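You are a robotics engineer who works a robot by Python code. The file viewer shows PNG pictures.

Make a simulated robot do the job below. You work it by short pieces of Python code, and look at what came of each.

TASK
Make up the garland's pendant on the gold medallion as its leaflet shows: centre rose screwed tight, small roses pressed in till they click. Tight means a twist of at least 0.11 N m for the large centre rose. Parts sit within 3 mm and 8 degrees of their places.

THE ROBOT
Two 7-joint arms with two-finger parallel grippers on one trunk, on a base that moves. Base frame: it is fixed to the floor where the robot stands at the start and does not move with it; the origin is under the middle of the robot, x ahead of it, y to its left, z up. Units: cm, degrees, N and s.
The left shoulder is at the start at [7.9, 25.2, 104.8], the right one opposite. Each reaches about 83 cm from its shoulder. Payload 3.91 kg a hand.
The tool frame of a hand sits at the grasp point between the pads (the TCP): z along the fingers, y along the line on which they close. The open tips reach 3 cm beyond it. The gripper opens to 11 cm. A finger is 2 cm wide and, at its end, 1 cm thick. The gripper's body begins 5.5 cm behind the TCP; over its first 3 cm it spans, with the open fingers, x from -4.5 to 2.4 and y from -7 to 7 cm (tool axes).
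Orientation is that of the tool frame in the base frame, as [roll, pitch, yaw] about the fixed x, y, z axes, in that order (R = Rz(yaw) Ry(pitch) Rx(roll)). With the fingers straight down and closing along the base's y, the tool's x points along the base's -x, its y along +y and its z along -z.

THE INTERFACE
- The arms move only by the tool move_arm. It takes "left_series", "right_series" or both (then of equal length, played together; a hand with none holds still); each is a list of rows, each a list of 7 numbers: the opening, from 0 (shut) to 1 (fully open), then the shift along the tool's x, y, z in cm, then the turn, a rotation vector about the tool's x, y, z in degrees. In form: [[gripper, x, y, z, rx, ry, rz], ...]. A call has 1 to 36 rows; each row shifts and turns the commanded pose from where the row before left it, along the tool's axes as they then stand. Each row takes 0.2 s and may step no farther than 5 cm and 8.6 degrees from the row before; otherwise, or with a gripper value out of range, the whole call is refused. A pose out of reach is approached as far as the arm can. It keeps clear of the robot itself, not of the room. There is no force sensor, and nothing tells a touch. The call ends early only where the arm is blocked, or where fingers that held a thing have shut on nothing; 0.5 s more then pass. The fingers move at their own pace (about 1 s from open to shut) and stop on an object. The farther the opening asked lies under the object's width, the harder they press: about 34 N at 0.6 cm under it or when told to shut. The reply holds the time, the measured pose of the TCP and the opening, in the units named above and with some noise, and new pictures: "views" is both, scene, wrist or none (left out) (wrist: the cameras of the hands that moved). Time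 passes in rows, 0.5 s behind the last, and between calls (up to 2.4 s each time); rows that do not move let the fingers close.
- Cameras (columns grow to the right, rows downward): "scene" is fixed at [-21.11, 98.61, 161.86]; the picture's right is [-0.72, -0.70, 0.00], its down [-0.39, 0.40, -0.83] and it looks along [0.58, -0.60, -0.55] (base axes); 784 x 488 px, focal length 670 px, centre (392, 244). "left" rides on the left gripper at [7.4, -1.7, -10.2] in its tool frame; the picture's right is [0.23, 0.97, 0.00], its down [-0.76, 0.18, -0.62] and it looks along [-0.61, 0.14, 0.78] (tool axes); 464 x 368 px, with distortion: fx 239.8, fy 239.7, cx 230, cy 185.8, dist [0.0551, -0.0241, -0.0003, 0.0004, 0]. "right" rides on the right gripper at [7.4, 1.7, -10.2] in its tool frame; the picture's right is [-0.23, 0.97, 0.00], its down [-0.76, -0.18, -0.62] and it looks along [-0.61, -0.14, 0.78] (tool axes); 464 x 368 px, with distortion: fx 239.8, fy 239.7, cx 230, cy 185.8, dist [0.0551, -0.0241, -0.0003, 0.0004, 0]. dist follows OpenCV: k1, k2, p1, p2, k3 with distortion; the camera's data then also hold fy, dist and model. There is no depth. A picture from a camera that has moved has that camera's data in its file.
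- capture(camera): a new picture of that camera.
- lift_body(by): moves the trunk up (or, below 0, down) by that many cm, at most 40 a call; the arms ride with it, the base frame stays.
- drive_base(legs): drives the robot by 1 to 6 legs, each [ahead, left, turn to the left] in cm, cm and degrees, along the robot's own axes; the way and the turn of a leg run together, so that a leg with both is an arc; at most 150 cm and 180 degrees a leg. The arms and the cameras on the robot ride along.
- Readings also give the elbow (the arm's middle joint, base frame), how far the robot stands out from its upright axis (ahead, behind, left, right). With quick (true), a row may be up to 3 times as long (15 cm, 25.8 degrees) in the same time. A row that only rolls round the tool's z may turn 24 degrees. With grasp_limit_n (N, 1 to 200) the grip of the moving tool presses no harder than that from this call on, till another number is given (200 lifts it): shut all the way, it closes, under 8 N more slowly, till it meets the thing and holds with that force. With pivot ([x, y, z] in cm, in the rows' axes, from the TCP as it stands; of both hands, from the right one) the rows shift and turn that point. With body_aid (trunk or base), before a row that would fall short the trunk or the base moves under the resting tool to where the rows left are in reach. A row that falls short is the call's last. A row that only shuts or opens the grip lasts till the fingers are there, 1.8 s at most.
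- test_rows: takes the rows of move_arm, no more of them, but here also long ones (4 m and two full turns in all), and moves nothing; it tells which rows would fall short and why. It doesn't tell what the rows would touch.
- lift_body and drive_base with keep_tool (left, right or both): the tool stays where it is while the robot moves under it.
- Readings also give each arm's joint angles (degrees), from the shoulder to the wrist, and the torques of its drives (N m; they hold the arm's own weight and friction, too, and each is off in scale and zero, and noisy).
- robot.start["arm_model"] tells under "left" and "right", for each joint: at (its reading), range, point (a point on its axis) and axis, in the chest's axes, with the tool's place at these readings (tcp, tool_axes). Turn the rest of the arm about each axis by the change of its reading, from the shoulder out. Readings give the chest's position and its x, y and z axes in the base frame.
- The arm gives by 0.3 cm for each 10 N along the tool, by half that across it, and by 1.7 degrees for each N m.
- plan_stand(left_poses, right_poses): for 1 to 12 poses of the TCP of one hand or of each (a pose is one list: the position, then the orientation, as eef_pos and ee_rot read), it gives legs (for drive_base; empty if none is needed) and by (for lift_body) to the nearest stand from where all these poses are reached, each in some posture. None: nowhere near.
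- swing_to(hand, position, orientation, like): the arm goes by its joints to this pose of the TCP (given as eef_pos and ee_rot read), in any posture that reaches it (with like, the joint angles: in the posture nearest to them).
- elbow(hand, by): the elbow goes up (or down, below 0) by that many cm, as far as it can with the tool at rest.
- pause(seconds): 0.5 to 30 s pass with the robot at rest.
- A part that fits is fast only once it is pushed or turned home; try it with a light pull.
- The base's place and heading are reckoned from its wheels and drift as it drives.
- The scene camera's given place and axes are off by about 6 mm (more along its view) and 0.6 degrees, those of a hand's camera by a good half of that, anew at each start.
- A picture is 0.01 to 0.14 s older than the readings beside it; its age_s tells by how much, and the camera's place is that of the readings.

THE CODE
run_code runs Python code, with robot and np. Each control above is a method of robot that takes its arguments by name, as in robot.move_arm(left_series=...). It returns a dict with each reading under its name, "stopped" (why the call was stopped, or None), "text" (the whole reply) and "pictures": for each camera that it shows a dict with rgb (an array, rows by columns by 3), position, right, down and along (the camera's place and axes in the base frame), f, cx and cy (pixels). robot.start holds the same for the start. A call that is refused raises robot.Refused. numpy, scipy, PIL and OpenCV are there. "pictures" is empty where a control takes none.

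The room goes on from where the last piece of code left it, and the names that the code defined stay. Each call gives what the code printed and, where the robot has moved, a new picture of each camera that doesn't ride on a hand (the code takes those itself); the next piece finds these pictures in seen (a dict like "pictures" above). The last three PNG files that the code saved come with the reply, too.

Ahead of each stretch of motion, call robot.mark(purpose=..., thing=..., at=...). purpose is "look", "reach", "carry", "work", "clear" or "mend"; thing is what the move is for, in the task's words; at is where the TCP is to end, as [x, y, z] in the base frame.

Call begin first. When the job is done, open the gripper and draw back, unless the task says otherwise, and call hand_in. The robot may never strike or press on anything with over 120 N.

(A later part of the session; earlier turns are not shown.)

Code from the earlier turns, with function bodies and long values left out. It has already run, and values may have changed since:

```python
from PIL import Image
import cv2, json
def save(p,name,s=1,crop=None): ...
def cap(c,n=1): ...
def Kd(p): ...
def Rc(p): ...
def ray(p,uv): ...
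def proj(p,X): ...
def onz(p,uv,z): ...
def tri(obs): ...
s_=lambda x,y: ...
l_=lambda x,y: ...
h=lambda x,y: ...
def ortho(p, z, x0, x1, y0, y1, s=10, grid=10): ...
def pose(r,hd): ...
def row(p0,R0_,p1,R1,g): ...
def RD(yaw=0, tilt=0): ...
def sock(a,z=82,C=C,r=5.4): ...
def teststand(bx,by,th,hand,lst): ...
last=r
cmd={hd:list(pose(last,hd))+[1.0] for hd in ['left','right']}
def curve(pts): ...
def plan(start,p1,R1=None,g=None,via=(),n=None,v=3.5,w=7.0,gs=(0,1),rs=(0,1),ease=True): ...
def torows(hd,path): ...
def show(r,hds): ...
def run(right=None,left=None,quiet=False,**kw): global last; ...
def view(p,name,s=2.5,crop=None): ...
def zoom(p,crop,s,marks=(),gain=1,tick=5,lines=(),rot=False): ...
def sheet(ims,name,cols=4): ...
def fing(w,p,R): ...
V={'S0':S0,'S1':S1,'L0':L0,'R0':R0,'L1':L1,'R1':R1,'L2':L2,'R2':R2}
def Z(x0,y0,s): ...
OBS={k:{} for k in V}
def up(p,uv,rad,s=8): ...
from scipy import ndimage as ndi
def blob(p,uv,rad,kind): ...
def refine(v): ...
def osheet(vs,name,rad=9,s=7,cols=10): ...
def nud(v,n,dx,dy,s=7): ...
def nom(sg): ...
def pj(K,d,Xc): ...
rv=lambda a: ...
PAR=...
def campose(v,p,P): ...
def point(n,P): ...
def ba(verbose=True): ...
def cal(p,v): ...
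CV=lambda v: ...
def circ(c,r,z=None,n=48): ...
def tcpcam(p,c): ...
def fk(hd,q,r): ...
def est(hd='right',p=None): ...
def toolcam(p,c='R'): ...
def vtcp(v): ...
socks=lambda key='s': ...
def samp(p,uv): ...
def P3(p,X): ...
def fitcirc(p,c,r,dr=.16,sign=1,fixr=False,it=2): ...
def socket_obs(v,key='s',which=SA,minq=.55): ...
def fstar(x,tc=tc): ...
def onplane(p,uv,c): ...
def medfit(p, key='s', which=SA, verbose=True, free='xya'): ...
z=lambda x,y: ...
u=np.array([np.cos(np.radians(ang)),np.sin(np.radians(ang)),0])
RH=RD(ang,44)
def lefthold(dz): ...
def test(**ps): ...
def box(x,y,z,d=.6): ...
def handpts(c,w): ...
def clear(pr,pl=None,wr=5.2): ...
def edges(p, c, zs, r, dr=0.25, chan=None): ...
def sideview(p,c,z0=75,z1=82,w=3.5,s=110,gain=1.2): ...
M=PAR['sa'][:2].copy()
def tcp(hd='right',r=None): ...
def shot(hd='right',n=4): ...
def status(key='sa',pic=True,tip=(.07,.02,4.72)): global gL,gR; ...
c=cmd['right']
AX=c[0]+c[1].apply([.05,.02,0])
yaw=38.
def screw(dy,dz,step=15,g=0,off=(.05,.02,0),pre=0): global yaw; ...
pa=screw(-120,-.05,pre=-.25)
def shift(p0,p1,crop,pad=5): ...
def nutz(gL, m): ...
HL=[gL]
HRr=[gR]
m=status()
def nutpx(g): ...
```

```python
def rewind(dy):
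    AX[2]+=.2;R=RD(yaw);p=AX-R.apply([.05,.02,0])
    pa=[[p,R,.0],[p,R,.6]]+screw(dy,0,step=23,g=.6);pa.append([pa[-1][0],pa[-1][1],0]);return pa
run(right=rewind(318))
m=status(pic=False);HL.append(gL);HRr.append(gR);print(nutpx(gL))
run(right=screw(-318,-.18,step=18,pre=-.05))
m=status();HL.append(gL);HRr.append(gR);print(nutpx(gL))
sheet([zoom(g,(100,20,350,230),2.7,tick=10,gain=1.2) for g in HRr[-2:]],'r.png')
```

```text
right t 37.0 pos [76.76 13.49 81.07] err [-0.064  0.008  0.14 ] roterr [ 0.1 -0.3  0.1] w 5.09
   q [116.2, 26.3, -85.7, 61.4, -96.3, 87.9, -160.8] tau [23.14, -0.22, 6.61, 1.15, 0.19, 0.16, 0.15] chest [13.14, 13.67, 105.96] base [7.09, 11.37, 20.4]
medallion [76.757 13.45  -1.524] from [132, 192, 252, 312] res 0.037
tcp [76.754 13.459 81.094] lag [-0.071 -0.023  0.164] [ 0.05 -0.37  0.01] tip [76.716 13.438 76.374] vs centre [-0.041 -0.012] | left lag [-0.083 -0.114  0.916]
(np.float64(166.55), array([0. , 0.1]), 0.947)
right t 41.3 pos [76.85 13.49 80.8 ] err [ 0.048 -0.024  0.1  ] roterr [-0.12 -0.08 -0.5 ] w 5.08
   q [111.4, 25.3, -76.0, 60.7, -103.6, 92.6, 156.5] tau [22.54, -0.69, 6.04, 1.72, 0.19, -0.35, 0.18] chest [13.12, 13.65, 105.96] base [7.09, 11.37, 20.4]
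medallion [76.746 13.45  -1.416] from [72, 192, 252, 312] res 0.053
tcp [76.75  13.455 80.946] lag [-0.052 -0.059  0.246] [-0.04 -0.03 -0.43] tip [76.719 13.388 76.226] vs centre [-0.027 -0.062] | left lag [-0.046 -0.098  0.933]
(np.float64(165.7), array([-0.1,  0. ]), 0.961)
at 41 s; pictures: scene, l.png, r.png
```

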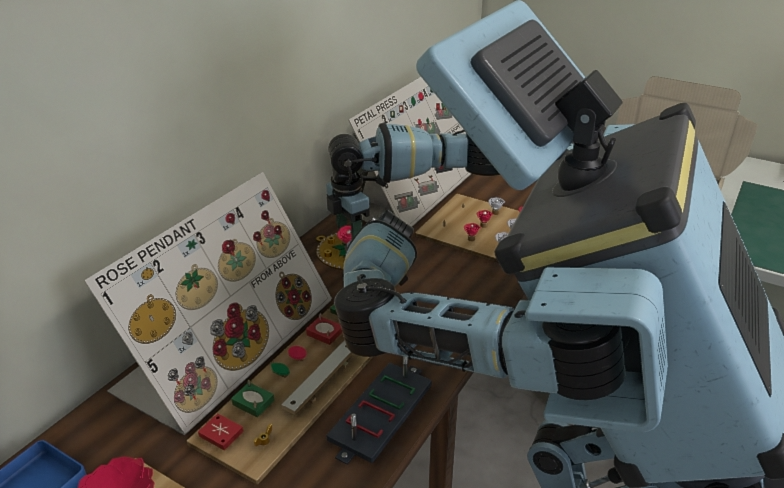

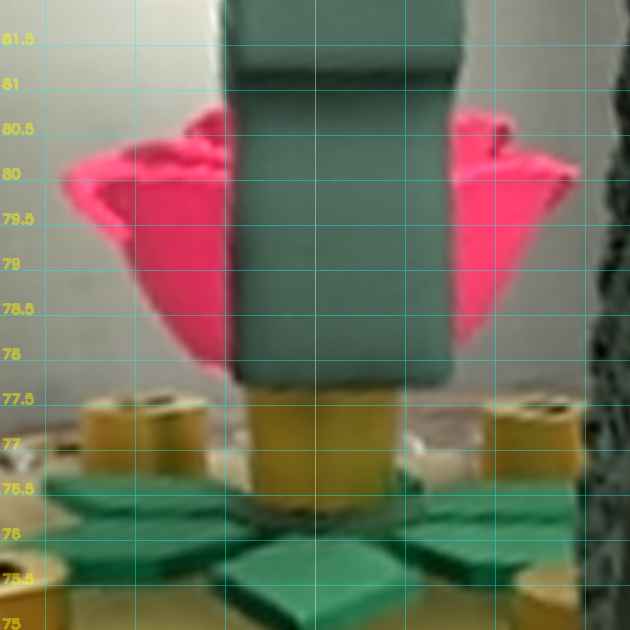

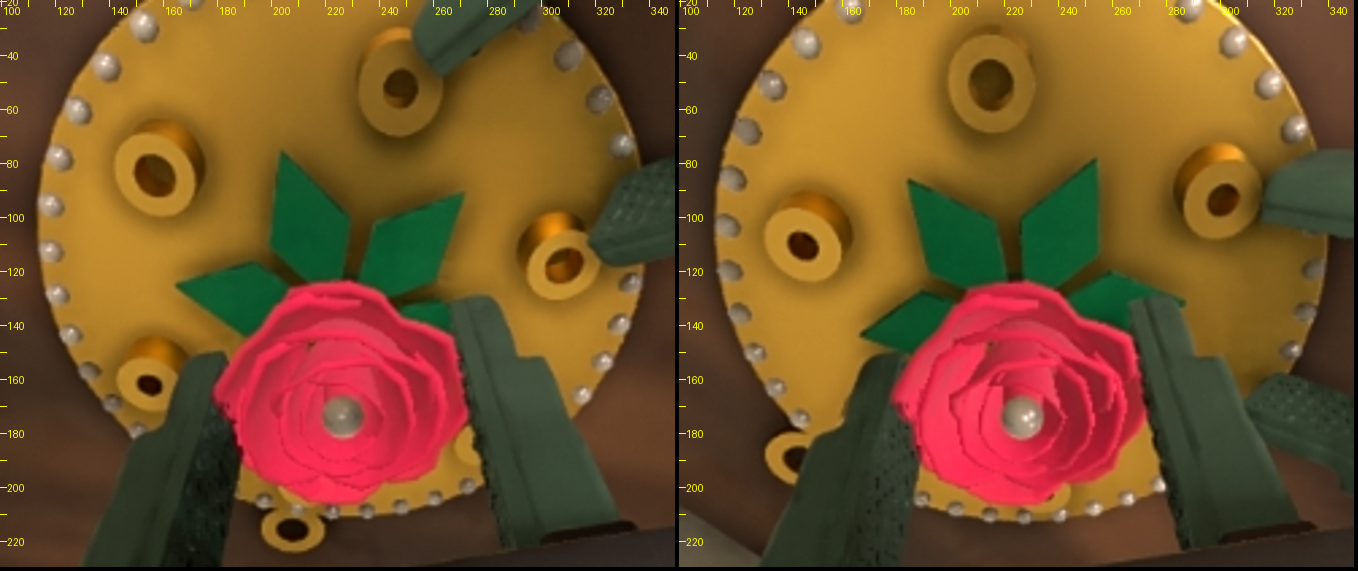

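```python
def roseang(g0,g1,z=1.15,c=(.07,.02),r0=.9,r1=2.75):
    A=np.radians(np.arange(0,360,.5));rs=np.linspace(r0,r1,50);X=np.stack([c[0]+rs[:,None]*np.cos(A),c[1]+rs[:,None]*np.sin(A),np.full((50,720),z)],-1)
    uv=P3(toolcam(g0),X);F=[]
    for g in(g0,g1):
        I=samp(g,uv);f=((I[...,0]>1.8*I[...,1])&(I[...,2]>.9*I[...,1])).astype(float);f-=f.mean(1,keepdims=True);F.append(np.fft.rfft(f,axis=1))
    cc=np.fft.irfft((F[1]*F[0].conj()).sum(0));k=cc.argmax();return ((k*.5+180)%360)-180
def starang(g,m):
    A=np.radians(np.arange(0,360,.5));rs=np.linspace(2.8,4.1,20);X=np.stack([m[0]+rs[:,None]*np.cos(A),m[1]+rs[:,None]*np.sin(A),np.full((20,720),75.95)],-1)
    I=samp(g,P3(g,X));gr=(I[...,1]>2.2*I[...,0]);go=(I[...,0]>I[...,1])&(I[...,1]>1.8*I[...,2]);sc=[]
    ds=np.arange(-30,30,.25)
    for d in ds:
        da=np.radians(((np.degrees(A)-(42+m[2]+d)+30)%60)-30);x=rs[:,None]*np.cos(da);y=abs(rs[:,None]*np.sin(da));ins=y<(4.27-x)*.567
        sc.append((ins&gr).sum()+(~ins&go).sum())
    return ds[np.argmax(sc)]
print(roseang(HRr[-2],HRr[-1]),roseang(HRr[-3],HRr[-2]),starang(gR,m))
run(right=rewind(318),grasp_limit_n=5)
m=status(pic=False);ref=gR;print(nutpx(gL),starang(gR,m))
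for k in range(4):
    run(right=screw(-79.5,-.03,step=16))
    m=status(pic=False);sl=roseang(ref,gR);print('>>',yaw,nutpx(gL),'slip',sl,'star',starang(gR,m))
    if abs(sl)>3 or last['right_joint torques'][6]>.42 or abs(starang(gR,m))>4 or abs(m[2]+1.5)>2: break
sideview(gL,m[:2],s=90).save('l.png')
sheet([zoom(g,(100,20,350,230),2.7,tick=10,gain=1.2) for g in (ref,gR)],'r.png')
```

```text
-0.5 -41.0 0.25
right t 46.3 pos [76.84 13.43 80.99] err [ 0.016 -0.052  0.09 ] roterr [-0.13 -0.34 -0.1 ] w 5.2
   q [116.3, 26.1, -85.8, 61.0, -96.2, 88.0, -160.9] tau [21.81, 0.68, 5.92, 1.49, 0.16, 0.25, 0.17] chest [13.14, 13.68, 105.96] base [7.09, 11.37, 20.4]
medallion [76.788 13.452 -1.576] from [132, 192, 252, 312] res 0.050
tcp [76.814 13.49  81.132] lag [-0.01   0.008  0.232] [-0.09 -0.33 -0.05] tip [76.774 13.458 76.411] vs centre [-0.014  0.006] | left lag [-0.011 -0.056  0.936]
(np.float64(165.6), array([0. , 0.1]), 0.946) 0.5
right t 47.7 pos [76.72 13.49 80.92] err [-0.075  0.07   0.05 ] roterr [ 0.   -0.14 -0.4 ] w 5.2
   q [115.6, 26.2, -84.5, 61.0, -97.0, 88.5, -81.2] tau [21.92, -0.11, 6.42, 1.79, 0.3, 0.01, 0.22] chest [13.14, 13.66, 105.96] base [7.09, 11.37, 20.4]
medallion [76.781 13.43  -1.648] from [72, 132, 192] res 0.025
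tcp [76.817 13.386 81.061] lag [ 0.023 -0.034  0.191] [ 0.03 -0.18 -0.47] tip [76.796 13.452 76.341] vs centre [0.015 0.022] | left lag [-0.032 -0.087  0.92 ]
>> -43.5 (np.float64(165.3), array([0. , 0.1]), 0.96) slip 0.0 star 0.5
right t 49.2 pos [76.74 13.45 80.86] err [0.012 0.012 0.02 ] roterr [ 0.23 -0.39 -0.3 ] w 5.2
   q [114.0, 26.3, -81.4, 61.6, -99.4, 89.8, -1.8] tau [21.73, -0.74, 5.7, 1.54, 0.3, 0.24, 0.14] chest [13.14, 13.67, 105.96] base [7.09, 11.37, 20.4]
medallion [76.752 13.44  -1.486] from [12, 72, 132, 252, 312] res 0.036
tcp [76.713 13.399 81.017] lag [-0.015 -0.039  0.177] [ 0.28 -0.33 -0.27] tip [76.796 13.47  76.298] vs centre [0.044 0.03 ] | left lag [-0.011 -0.061  0.934]
>> -123.0 (np.float64(164.85), array([0. , 0.1]), 0.948) slip 0.0 star -1.0
right t 50.5 pos [76.73 13.41 80.85] err [-0.004 -0.097  0.04 ] roterr [-0.12 -0.28 -0.2 ] w 5.2
   q [113.4, 25.9, -79.9, 61.3, -100.8, 90.8, 77.5] tau [21.23, -1.19, 5.83, 2.16, 0.22, 0.28, 0.23] chest [13.22, 13.64, 105.98] base [7.09, 11.37, 20.5]
medallion [76.829 13.441 -1.613] from [12, 72, 192, 252, 312] res 0.099
tcp [76.826 13.416 81.109] lag [ 0.093 -0.09   0.299] [-0.13 -0.3  -0.21] tip [76.908 13.36  76.39 ] vs centre [ 0.079 -0.081] | left lag [-0.023 -0.143  0.909]
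>> -202.5 (np.float64(164.25), array([0. , 0.1]), 0.953) slip 0.0 star -1.0
right t 52.0 pos [76.72 13.57 80.91] err [-0.082  0.056  0.13 ] roterr [-0.14 -0.17 -0.3 ] w 5.2
   q [111.2, 25.2, -75.5, 60.8, -104.2, 92.9, 156.4] tau [20.46, -1.33, 5.72, 1.89, 0.2, -0.12, 0.3] chest [13.21, 13.63, 105.98] base [7.09, 11.37, 20.4]
medallion [76.833 13.407 -1.543] from [192, 252, 312] res 0.050
tcp [76.832 13.464 80.976] lag [ 0.03  -0.05   0.196] [-0.2  -0.17 -0.32] tip [76.812 13.383 76.256] vs centre [-0.021 -0.023] | left lag [-0.023 -0.153  0.915]
>> -282.0 (np.float64(164.15), array([-0.2, -0.1]), 0.954) slip -0.5 star 0.25
at 52 s; pictures: scene, l.png, r.png
```

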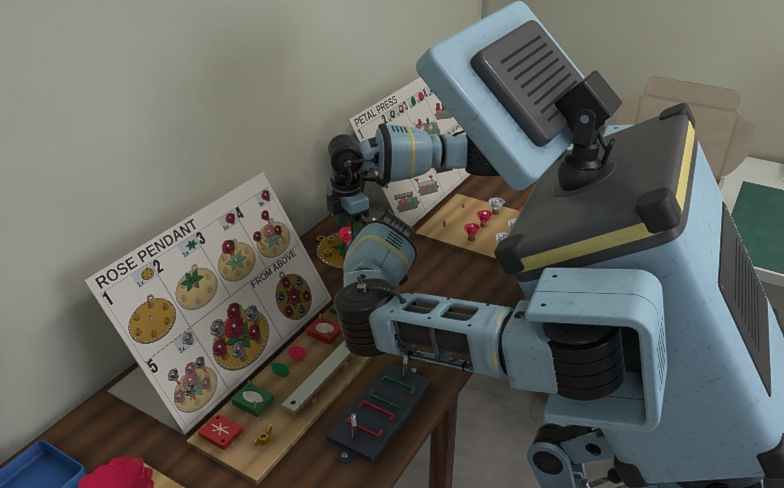

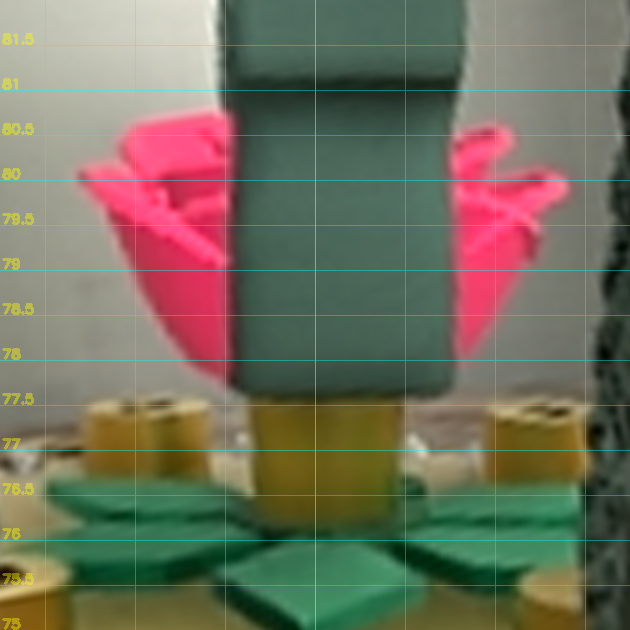

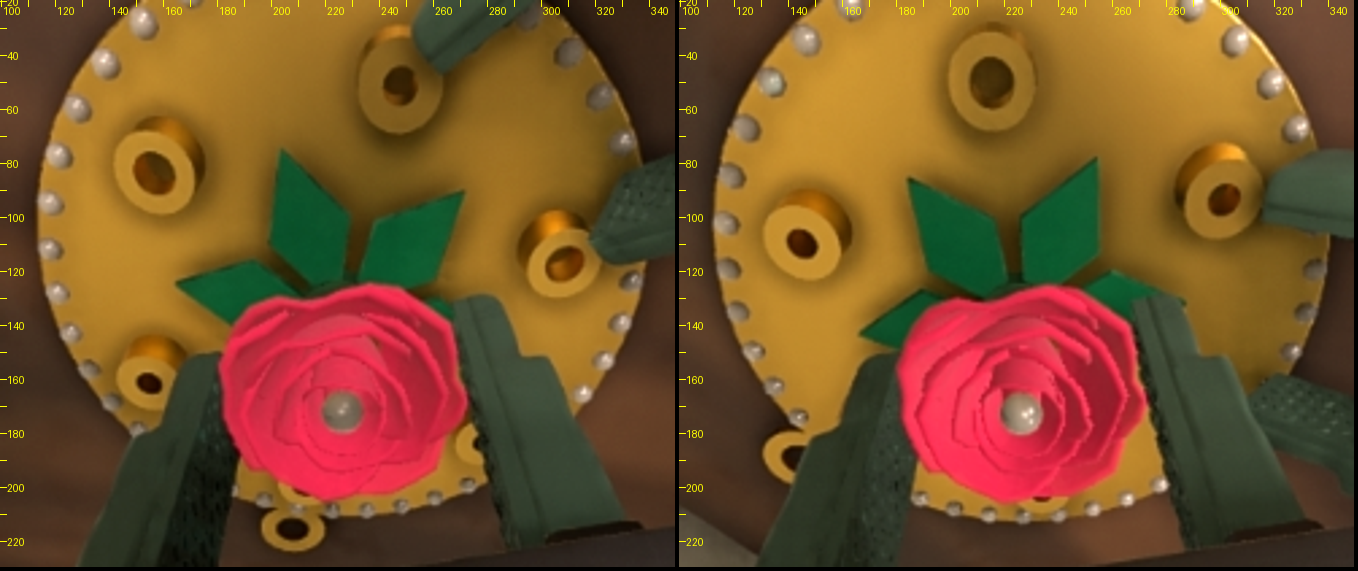

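```python
run(right=rewind(180))
m=status(pic=False);ref=gR;print(nutpx(gL),starang(gR,m))
robot.mark(purpose='work',thing='large centre rose: tighten it',at=[M[0],M[1],80.9])
for k in range(5):
    run(right=screw(-36,-.012,step=12))
    m=status(pic=False);sl=roseang(ref,gR);print('>>',yaw,nutpx(gL),'slip',sl,'star',starang(gR,m))
    if abs(sl)>3 or last['right_joint torques'][6]>.42 or abs(starang(gR,m))>3 or abs(m[2]+1.5)>2: break
sideview(gL,m[:2],s=90).save('l.png')
sheet([zoom(g,(100,20,350,230),2.7,tick=10,gain=1.2) for g in (ref,gR)],'r.png')
```

```text
right t 55.9 pos [76.82 13.36 81.03] err [ 0.078 -0.064  0.05 ] roterr [ 0.23 -0.36 -0.2 ] w 5.22
   q [114.6, 26.3, -82.2, 61.6, -98.8, 89.5, -22.8] tau [21.71, -0.77, 6.42, 1.48, 0.41, 0.12, 0.21] chest [13.22, 13.63, 105.98] base [7.09, 11.37, 20.4]
medallion [76.829 13.403 -1.557] from [12, 72, 132] res 0.074
tcp [76.825 13.4   81.213] lag [ 0.082 -0.025  0.233] [ 0.2  -0.39 -0.21] tip [76.891 13.481 76.494] vs centre [0.062 0.077] | left lag [-0.018 -0.159  0.909]
(np.float64(163.95), array([-0.1,  0. ]), 0.967) -1.0
right t 57.1 pos [76.79 13.38 81.02] err [ 0.068 -0.071  0.052] roterr [-0.17 -0.42 -0.6 ] w 5.2
   q [114.6, 26.1, -82.5, 61.5, -98.9, 89.6, 13.8] tau [21.58, -1.35, 5.7, 2.49, 0.58, -0.03, 0.23] chest [13.22, 13.61, 106.02] base [7.09, 11.37, 20.4]
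medallion [76.776 13.403 -1.528] from [12, 72, 132, 192, 252, 312] res 0.059
tcp [76.77  13.414 81.118] lag [ 0.048 -0.037  0.15 ] [-0.18 -0.41 -0.6 ] tip [76.87  13.43  76.398] vs centre [0.094 0.027] | left lag [-0.008 -0.169  0.966]
>> -138.0 (np.float64(163.95), array([0. , 0.1]), 0.948) slip -0.5 star -1.25
right t 58.0 pos [76.79 13.4  81.01] err [ 0.07  -0.084  0.054] roterr [-0.07 -0.31 -0.5 ] w 5.2
   q [113.8, 25.9, -80.9, 61.2, -100.0, 90.3, 49.4] tau [21.95, -0.74, 7.12, 2.03, 0.16, -0.57, 0.28] chest [13.19, 13.61, 106.02] base [7.08, 11.36, 20.4]
medallion [76.816 13.422 -1.604] from [12, 72, 192, 312] res 0.049
tcp [76.785 13.422 81.087] lag [ 0.064 -0.061  0.131] [-0.13 -0.27 -0.53] tip [76.878 13.399 76.367] vs centre [ 0.062 -0.023] | left lag [ 0.038 -0.129  0.993]
>> -174.0 (np.float64(179.25), array([0. , 0.1]), 0.948) slip 0.5 star -0.75
right t 58.9 pos [76.81 13.42 80.9 ] err [ 0.071 -0.092 -0.044] roterr [ 0.  -0.  -0.4] w 5.2
   q [113.0, 25.6, -79.0, 60.8, -101.1, 91.2, 84.8] tau [21.69, -1.28, 6.81, 2.18, 0.19, -0.55, 0.27] chest [13.19, 13.61, 106.02] base [7.09, 11.36, 20.4]
medallion [76.829 13.528 -1.641] from [12, 72, 252, 312] res 0.098
tcp [76.81  13.498 81.168] lag [ 0.071 -0.013  0.224] [ 0.09 -0.05 -0.4 ] tip [76.865 13.453 76.448] vs centre [ 0.036 -0.075] | left lag [ 0.033 -0.1    0.978]
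>> -210.0 (np.float64(179.25), array([0. , 0.1]), 0.951) slip 0.5 star -1.25
right t 59.8 pos [76.78 13.5  80.99] err [ 0.01  -0.023  0.058] roterr [0.09 0.04 0.1 ] w 5.25
   q [112.1, 25.5, -77.1, 60.5, -102.5, 92.1, 119.8] tau [24.09, 1.32, 7.55, 1.56, -0.59, -0.71, 0.45] chest [13.19, 13.61, 106.02] base [7.09, 11.37, 20.4]
medallion [76.85  13.473 -1.55 ] from [12, 72, 132, 192, 252, 312] res 0.080
tcp [76.925 13.321 81.145] lag [ 0.155 -0.202  0.213] [0.12 0.09 0.09] tip [76.927 13.258 76.425] vs centre [ 0.077 -0.214] | left lag [ 0.038 -0.127  0.994]
>> -246.0 (np.float64(163.85), array([ 0. , -0.1]), 0.978) slip 1.5 star 0.25
at 60 s; pictures: scene, l.png, r.png
```

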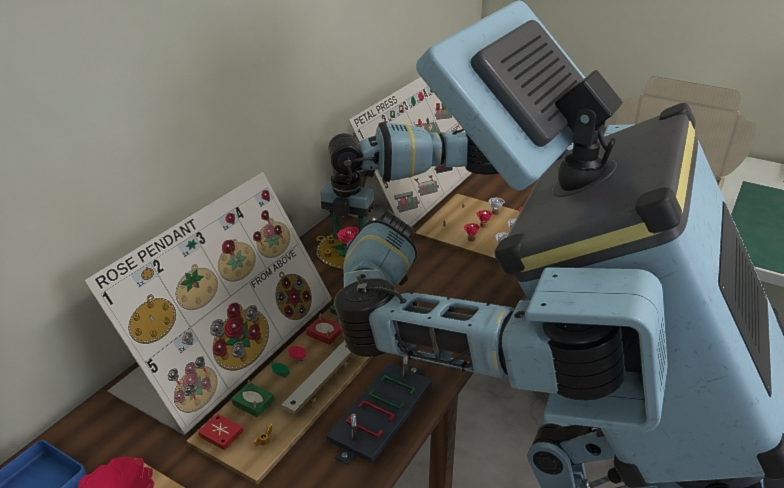

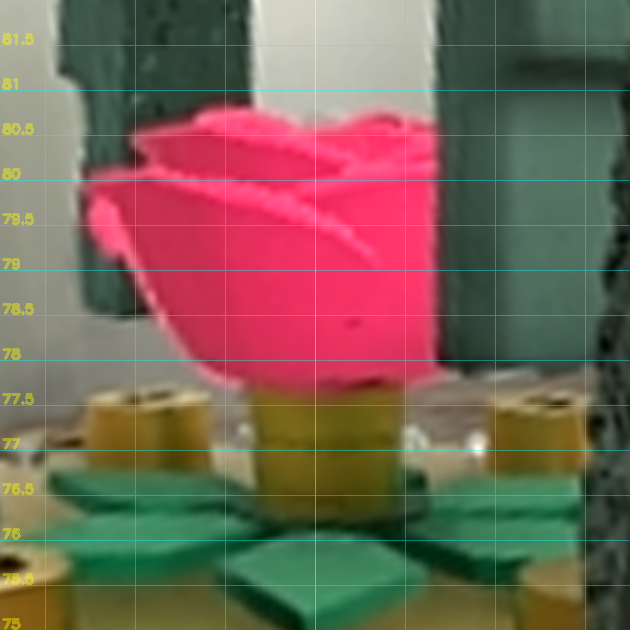

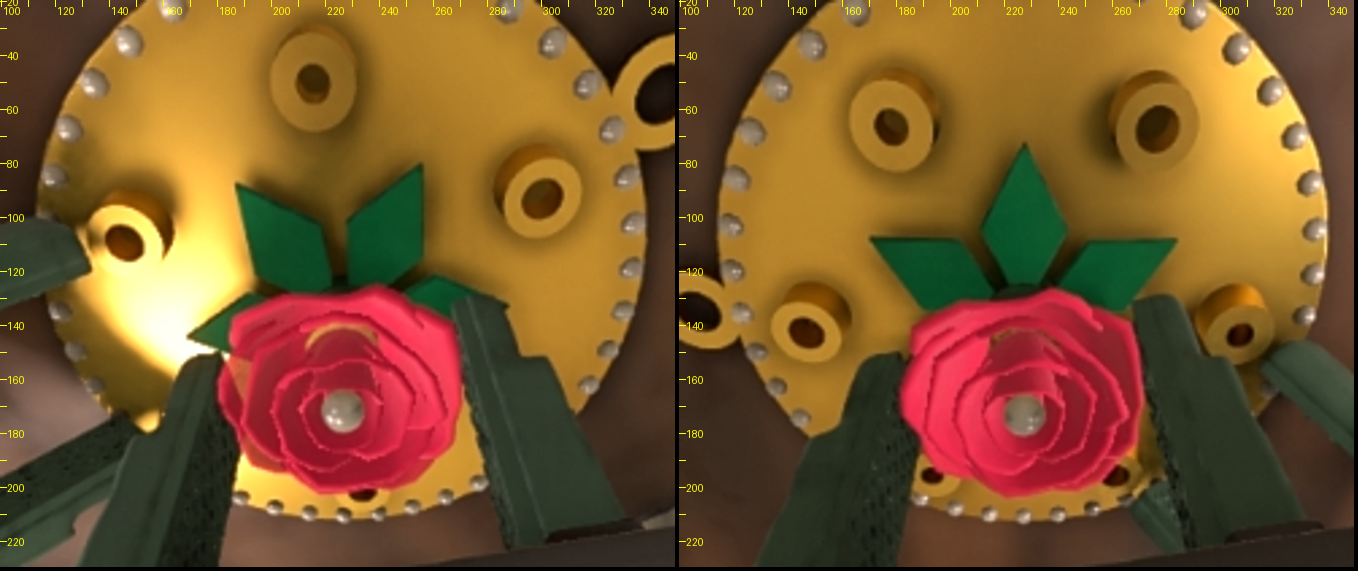

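```python
run(right=screw(-12,0,step=4))
m=status(pic=False);sl=roseang(ref,gR);print('>>',yaw,'slip',sl,'star',starang(gR,m))
sheet([zoom(g,(100,20,350,230),2.7,tick=10,gain=1.2) for g in (ref,gR)],'r.png')
```

```text
right t 60.9 pos [76.74 13.54 81.03] err [-0.041  0.018  0.098] roterr [-0.1  -0.02 -0.2 ] w 5.25
   q [111.8, 25.3, -76.4, 60.6, -103.1, 92.6, 132.2] tau [24.14, -0.82, 6.66, 1.29, -0.05, -0.47, 0.25] chest [13.21, 13.62, 106.02] base [7.09, 11.37, 20.4]
medallion [76.838 13.567 -1.496] from [12, 72, 132, 192, 252, 312] res 0.083
tcp [76.844 13.445 81.182] lag [ 0.063 -0.077  0.25 ] [-0.09  0.08 -0.18] tip [76.832 13.366 76.462] vs centre [-0.006 -0.201] | left lag [ 0.053 -0.117  0.986]
>> -258.0 slip -10.0 star 0.0
at 61 s; pictures: scene, r.png
```

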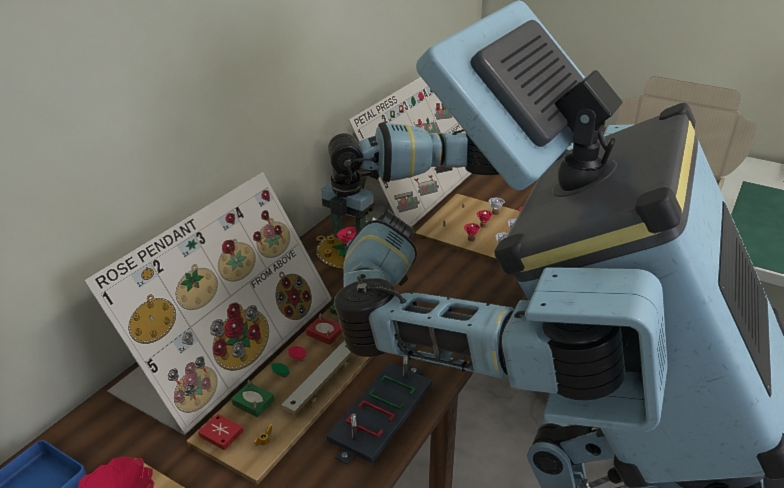

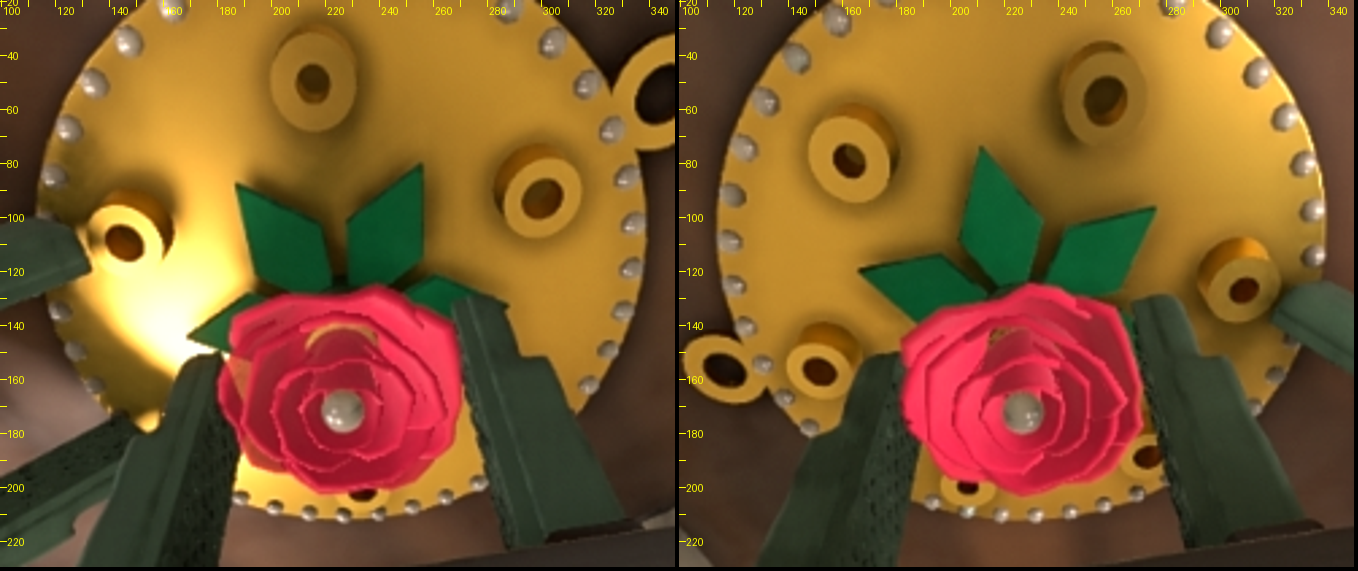

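```python
ref2=gR
c=cmd['right']
run(right=[list(c)]+screw(-8,0,step=2.7),grasp_limit_n=9)
m=status(pic=False);sl=roseang(ref2,gR);print('>>',yaw,'slip',sl,'star',starang(gR,m))
sheet([zoom(g,(100,20,350,230),2.7,tick=10,gain=1.2) for g in (ref2,gR)],'r.png')
```

```text
right t 62.3 pos [76.66 13.56 81.11] err [-0.129  0.04   0.178] roterr [0.1  0.01 0.1 ] w 5.11
   q [111.6, 25.2, -75.9, 60.6, -103.5, 92.7, 140.1] tau [23.56, 1.21, 6.26, 2.0, -0.23, -0.08, 0.39] chest [13.22, 13.64, 106.01] base [7.09, 11.37, 20.5]
medallion [76.914 13.481 -1.623] from [12, 72, 192, 252, 312] res 0.093
tcp [76.874 13.553 81.201] lag [0.085 0.033 0.269] [-0.    0.   -0.01] tip [76.858 13.482 76.481] vs centre [-0.055  0.001] | left lag [ 0.059 -0.095  0.967]
>> -266.0 slip -6.0 star 0.0
at 62 s; pictures: scene, r.png
```

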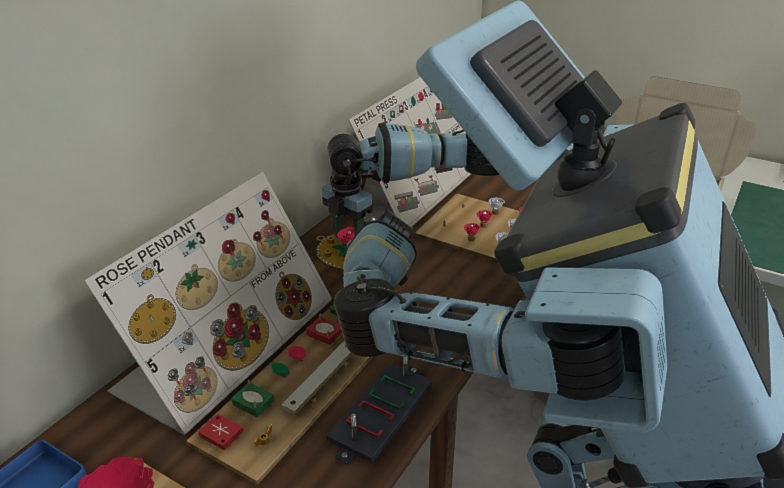

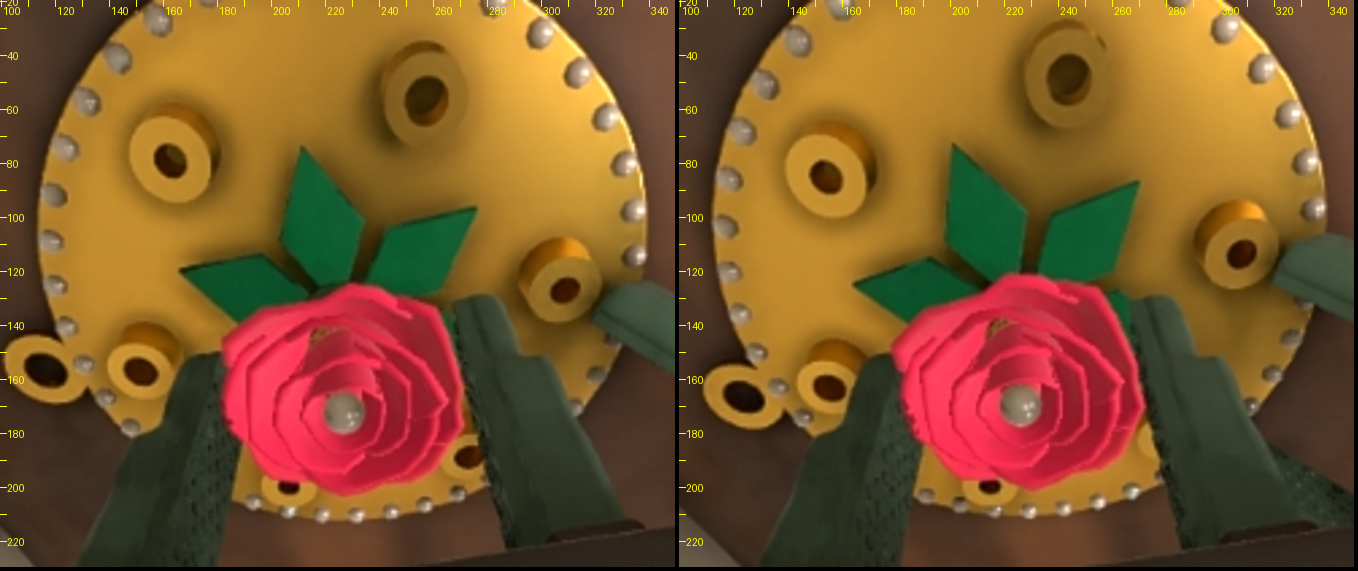

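```python
c=cmd['right'];l=cmd['left'];T=PAR['r1'].copy()
pa=[[c[0]+[0,0,.1],c[1],.6]]
for i,dz in enumerate([.5,1.2,2,2.8,3.6,4.3,4.8]): pa.append([c[0]+[0,0,dz],RD(yaw+12+23*i),.6])
y1=yaw+12+23*6
mv=plan(pa[-1],[T[0]+.1,T[1]-.1,85.0],g=.5,via=[[66,8,87]],n=9)
ys=np.interp(np.arange(1,10),[0,4,9],[y1,y1+80,11])
mv=[[q[0],RD(y),q[2]] for q,y in zip(mv,ys)]
LW=lefthold(1.8)-u*6.5
pl_=[[l[0]+[0,0,.9],l[1],l[2]],[l[0]+[0,0,1.8]-u*.4,l[1],l[2]]];pl_+=plan(pl_[-1],LW,RH,1.0,n=6)
print(clear(pa+mv,pl_,0));print(test(right=pa+mv,left=pl_))
for a,y in [(132,-30),(192,11),(252,38)]:
    print(a,clear([[point('sa%d'%a,PAR)+[0,0,3.3],RD(y),.45]],[[LW,RH,1]],0).ravel())
robot.mark(purpose='clear',thing='large centre rose and medallion',at=list(pa[-1][0]))
try:
    run(right=pa,left=pl_,grasp_limit_n=30)
    V['R9']=cap('right',6);V['L9']=cap('left',6);m=status(pic=False);print(starang(gR,m))
    robot.mark(purpose='reach',thing='first small red rose',at=[T[0],T[1],81])
    run(right=mv)
    V['R10']=cap('right',6);g=shot()
    zoom(g,(0,0,464,260),3,proj(g,[PAR[n] for n in ['r1','r2','w3','w1','tB']]),tick=10,gain=1.2).save('r.png')
    zoom(gL,(100,110,340,250),5,tick=10,gain=1.2,rot=True).save('l.png');zoom(gR,(60,0,400,250),2.6,tick=10,gain=1.3).save('r9.png')
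except robot.Refused as e: print('refused',e)
```

```text
[[ 0.9  0.9  2.3  5.6  6.6  6.5  7.5  8.8  8.4  6.9  6.5  5.4  5.6  7.4 10.4 13.  13.2]
 [ 3.6  2.7  2.2  3.9  5.2  5.6  4.5  4.7  5.9  7.   7.5  8.6  9.7 11.  13.  14.9 15.9]]
every row is in reach
132 [1.8 9.5]
192 [1.4 5.7]
252 [8.1 0.7]
refused row 2 steps farther than a row can; nothing moved
at 62 s; pictures: scene
```

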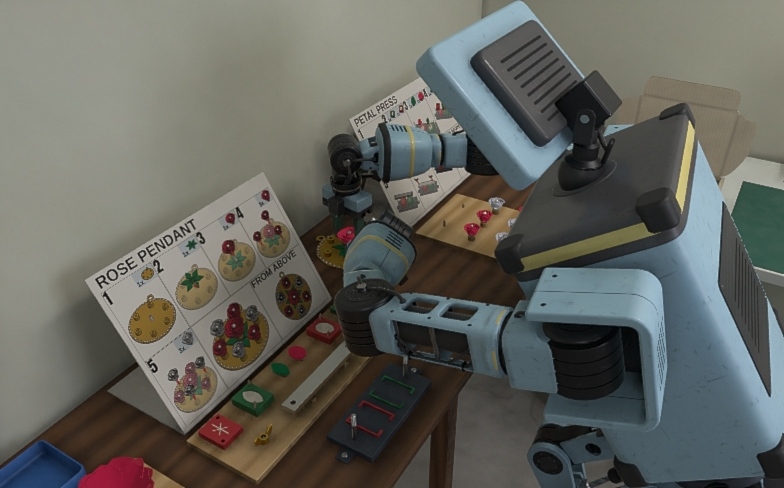

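```python
c=cmd['right'];l=cmd['left']
p=c[0]+[.05,0,.15]
pa=[[p,c[1],.6]]+[[p,RD(yaw+23.5*i),.6] for i in range(1,8)];y1=yaw+23.5*7
for dz in [.8,2.2,3.8]: y1+=8.3;pa.append([p+[0,0,dz],RD(y1),.6])
mv=plan(pa[-1],[T[0]+.1,T[1]-.1,85.0],g=.5,via=[[72,12,87.5],[60,-2,87]],n=12)
mv=[[q[0],RD(y),q[2]] for q,y in zip(mv,np.linspace(y1,11,13)[1:])];print(y1)
LW=lefthold(1.8)-u*7.5
pl_=[[l[0]+[0,0,.8],l[1],l[2]],[l[0]+[0,0,1.5]-u*.6,l[1],l[2]]];pl_+=plan(pl_[-1],LW,RH,1.0,n=6)
cl=clear(pa+mv,pl_,0);print(cl);print(test(right=pa+mv,left=pl_))
for a,y in [(12,11),(72,38),(132,-30),(192,11),(252,-74),(312,-49),(312,-30),(312,-70)]:
    print(a,y,clear([[point('sa%d'%a,PAR)+[0,0,dz],RD(y),.45] for dz in(3.3,6,9)],[[LW,RH,1]],0).min(1))
robot.mark(purpose='clear',thing='large centre rose and medallion',at=list(pa[-1][0]))
assert cl[1].min()>2 and cl[0,3:].min()>2
run(right=pa,left=pl_,grasp_limit_n=30)
V['R9']=cap('right',6);V['L9']=cap('left',6);m=status(pic=False);print(starang(gR,m))
robot.mark(purpose='reach',thing='first small red rose',at=[T[0],T[1],81])
run(right=mv)
V['R10']=cap('right',6);g=shot()
zoom(g,(0,0,464,260),3,proj(g,[PAR[n] for n in ['r1','r2','w3','w1','tB']]),tick=10,gain=1.2).save('r.png')
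zoom(gL,(100,110,340,250),5,tick=10,gain=1.2,rot=True).save('l.png');zoom(gR,(60,0,400,250),2.6,tick=10,gain=1.3).save('r9.png')
```

```text
-76.60000000000001
[[ 1.1  1.4  3.3  6.4  5.7  6.2  7.9  9.1  9.   9.2  9.7  9.6  8.8  8.   7.9  6.9  6.4  7.1  8.1  9.8 12.3 13.6 13.6]
 [ 3.6  2.3  2.8  5.3  5.5  4.6  4.4  6.4  7.   7.5  8.1  8.1  8.1  8.2  8.5  9.   9.8 10.8 11.8 13.1 14.4 15.3 15.9]]
every row is in reach
12 11 [10.9  5.5]
72 38 [8.3 9.9]
132 -30 [2.5 9.5]
192 11 [2.1 5.7]
252 -74 [8.9 3.5]
312 -49 [12.8  0.6]
312 -30 [11.5  0.1]
312 -70 [12.7  2.7]
right t 65.0 pos [76.77 13.49 84.78] err [-0.069 -0.03  -0.102] roterr [-0.   -0.41 -0.1 ] w 6.63
   q [118.3, 26.3, -82.0, 61.9, -96.9, 92.9, -47.9] tau [23.83, -0.97, 7.42, 1.09, 0.0, -0.16, 0.3] chest [13.23, 13.63, 105.8] base [7.09, 11.37, 20.4]
left t 65.0 pos [61.78 18.94 80.25] err [-0.126  0.268  0.163] roterr [0.27 0.12 0.01] w 11.0
   q [110.0, 8.2, -94.0, 96.9, 38.5, -60.7, 61.9] tau [13.82, -2.59, 12.28, 1.15, -0.69, 0.4, -0.25] chest [13.23, 13.63, 105.8] base [7.09, 11.37, 20.4]
medallion [76.811 13.401 -1.656] from [12, 72, 132, 192, 252, 312] res 0.009
tcp [76.872 13.492 84.828] lag [ 0.033 -0.028 -0.054] [-0.05 -0.35 -0.13] tip [76.904 13.561 80.108] vs centre [0.093 0.16 ] | left lag [-0.12   0.139  0.289]
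-0.75
right t 68.7 pos [57.96 -8.4  84.92] err [-0.234  0.094 -0.08 ] roterr [ 0.23 -0.16 -0.4 ] w 5.43
   q [112.2, 77.8, -79.5, 126.1, -91.9, 91.0, -122.4] tau [10.62, 1.39, 7.51, 1.31, -0.11, -0.11, 0.35] chest [13.18, 13.51, 105.94] base [7.09, 11.37, 20.4]
at 69 s; pictures: scene, r.png, l.png, r9.png
```

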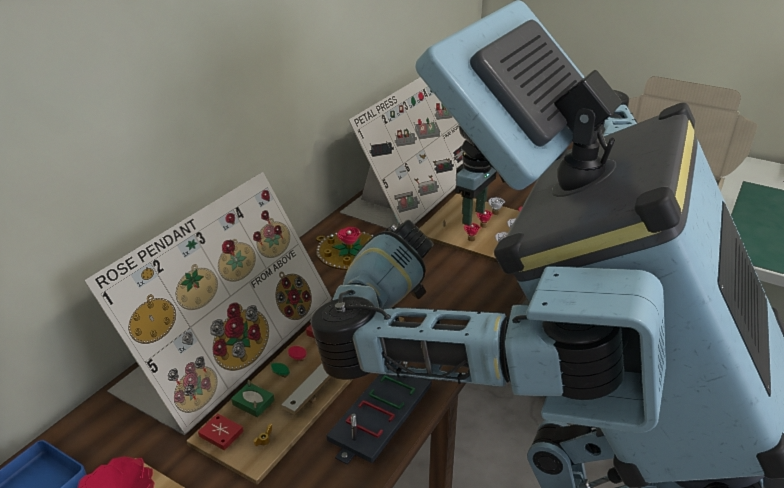

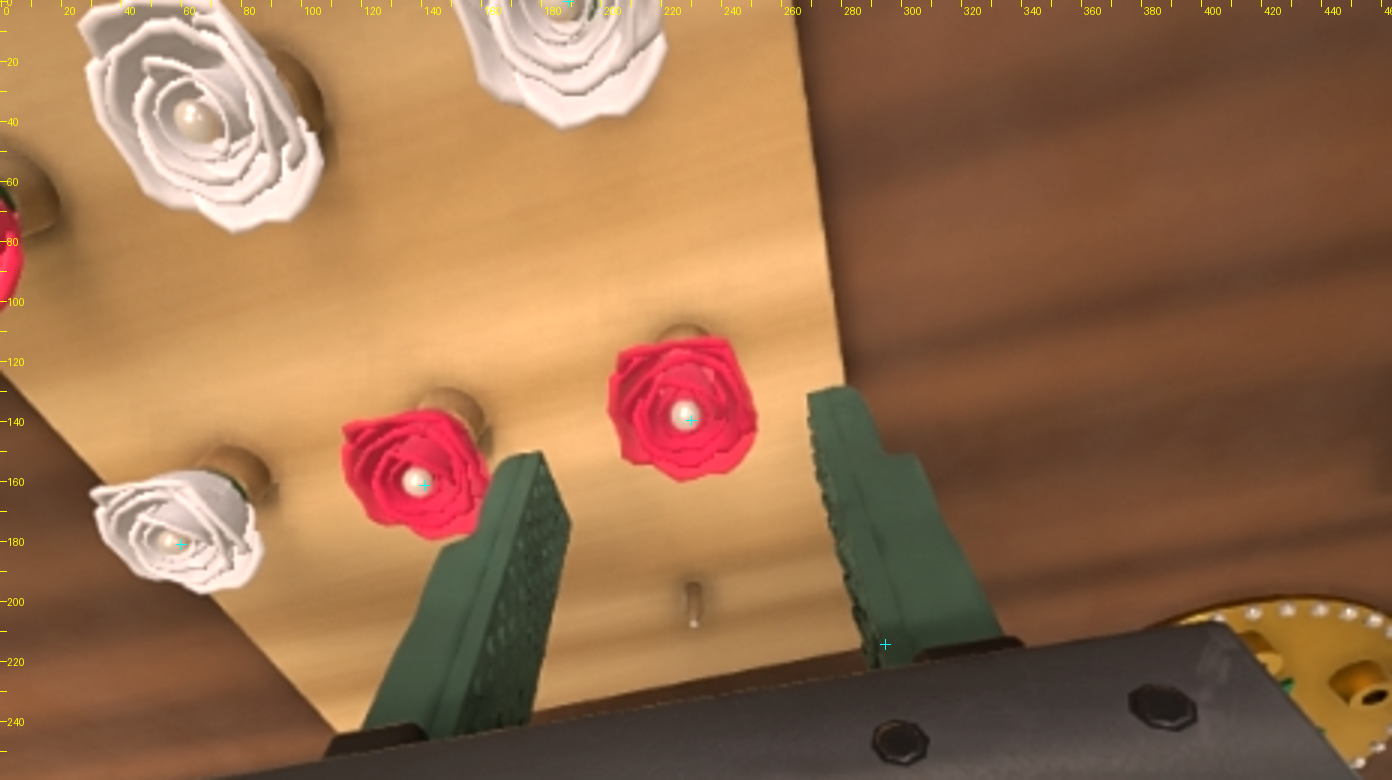

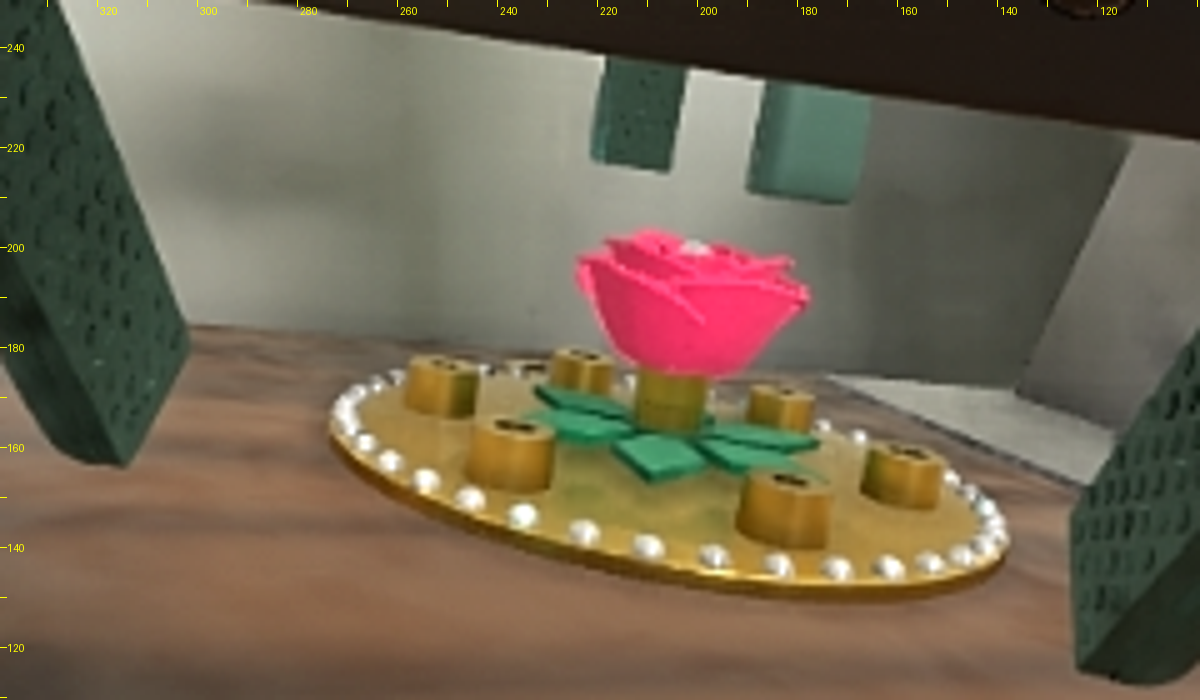

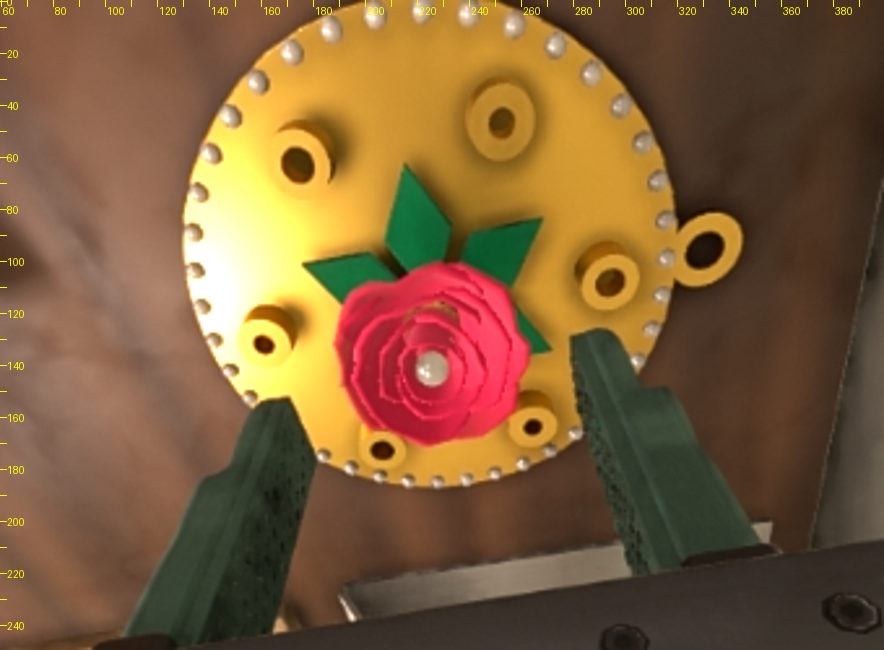

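```python
PAR['sb']=np.array([m[0],m[1],76.54,5.481,m[2]])
MED=PAR['sb'].copy()
for n in('r1','r2'):
    uv=blob(g,proj(g,PAR[n])-[2,1],10,'pearl');print(n,uv,onz(g,uv,79.81),onz(CV('R10'),uv,79.81),PAR[n])
    OBS.setdefault('R10',{})[n]=uv
T=onz(g,OBS['R10']['r1'],79.81)
print(g['tcp'][0],g['tcp'][0]-cmd['right'][0])
o=ortho(g,79.55,T[0]-3,T[0]+3,T[1]-3,T[1]+3,100,grid=0)
for rr in(170,190,210): cv2.circle(o,(300,300),rr,(0,255,255),1)
T2=onz(g,OBS['R10']['r2'],79.81)
sheet([Image.fromarray(o),zoom(g,(195,100,265,170),9,lines=[proj(g,circ(T,.95,76.15))]),zoom(g,(105,120,175,190),9,lines=[proj(g,circ(T2,.95,zz)) for zz in(76.15,77.3)]),zoom(g,(25,135,95,205),9)],'r.png',2)
```

```text
r1 (np.float64(227.9167054694824), np.float64(137.9146056247858)) [57.961 -8.536 79.81 ] [58.053 -8.369 79.81 ] [58.094 -8.394 79.835]
r2 (np.float64(138.53566869438262), np.float64(160.14444781466523)) [ 59.521 -15.387  79.81 ] [ 59.6   -15.168  79.81 ] [ 59.638 -15.218  79.827]
[57.89  -8.627 85.091] [-0.304 -0.133  0.091]
at 69 s; pictures: r.png
```

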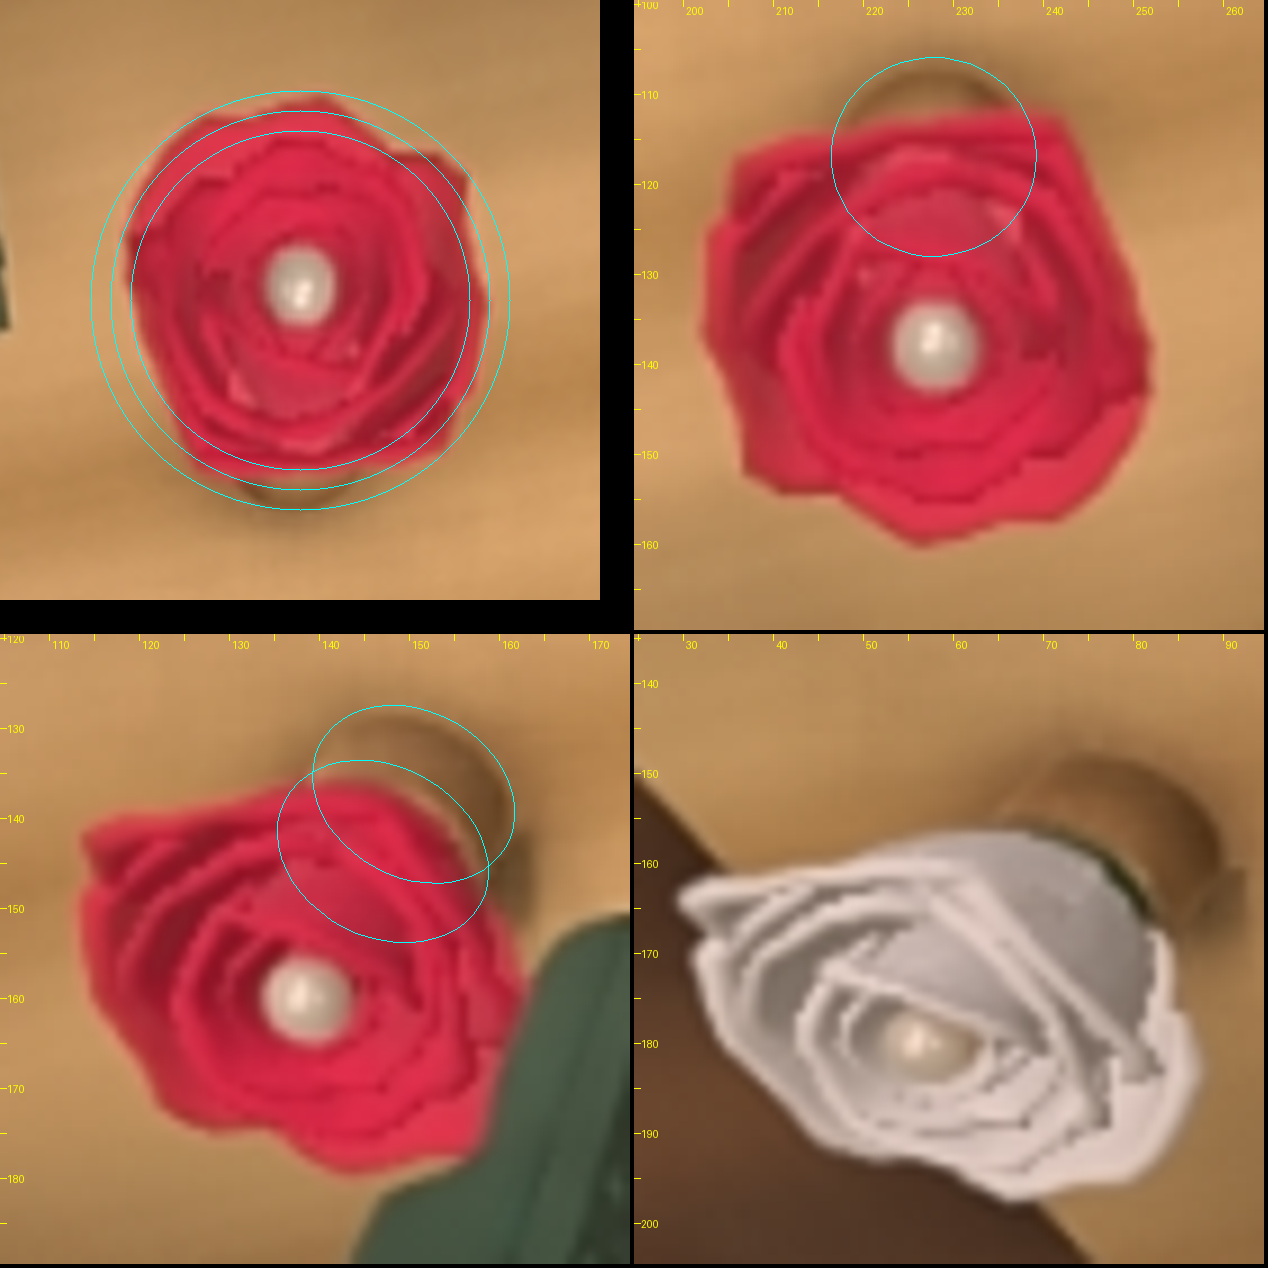

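```python
ZP=79.81
def pearl(g,guess,rad=11,white=False):
    if not white: return blob(g,guess,rad,'pearl')
    im,U,W=up(g,guess,rad);c=im.shape[0]//2
    f=ndi.gaussian_filter((im[...,1]-im[...,2])/(im[...,1]+5),4);m=f>(np.median(f)+np.percentile(f,97))/2
    lab,k=ndi.label(m);sz=ndi.sum(m,lab,range(1,k+1));m=lab==1+np.argmax(sz)
    (x,y),r=cv2.minEnclosingCircle(np.stack([U[m],W[m]],1).astype(np.float32));return (x,y)
def pick_down(d,zt=81.0,g=.45):
    c=cmd['right'];run(right=plan(c,[c[0][0]+d[0],c[0][1]+d[1],zt-.05],g=g,n=4))
    q=shot();return q
g1=pick_down((T-g['tcp'][0])[:2])
uv=pearl(g1,proj(g1,T));X=onz(g1,uv,ZP);d=X-g1['tcp'][0];print(uv,X,d)
zoom(g1,(150,100,310,220),5,[uv],tick=10).save('r.png')
```

```text
right t 69.9 pos [57.89 -8.32 80.9 ] err [-0.374  0.083 -0.05 ] roterr [ 0.23 -0.16 -0.4 ] w 5.15
   q [110.8, 77.3, -85.6, 125.3, -96.6, 85.1, -122.2] tau [10.99, 2.19, 6.62, 1.53, -0.05, -0.16, 0.2] chest [13.18, 13.5, 105.91] base [7.09, 11.37, 20.4]
(np.float64(226.7556854305676), np.float64(170.6901558271382)) [58.058 -8.543 79.81 ] [ 0.102  0.013 -1.245]
at 70 s; pictures: scene, r.png
```

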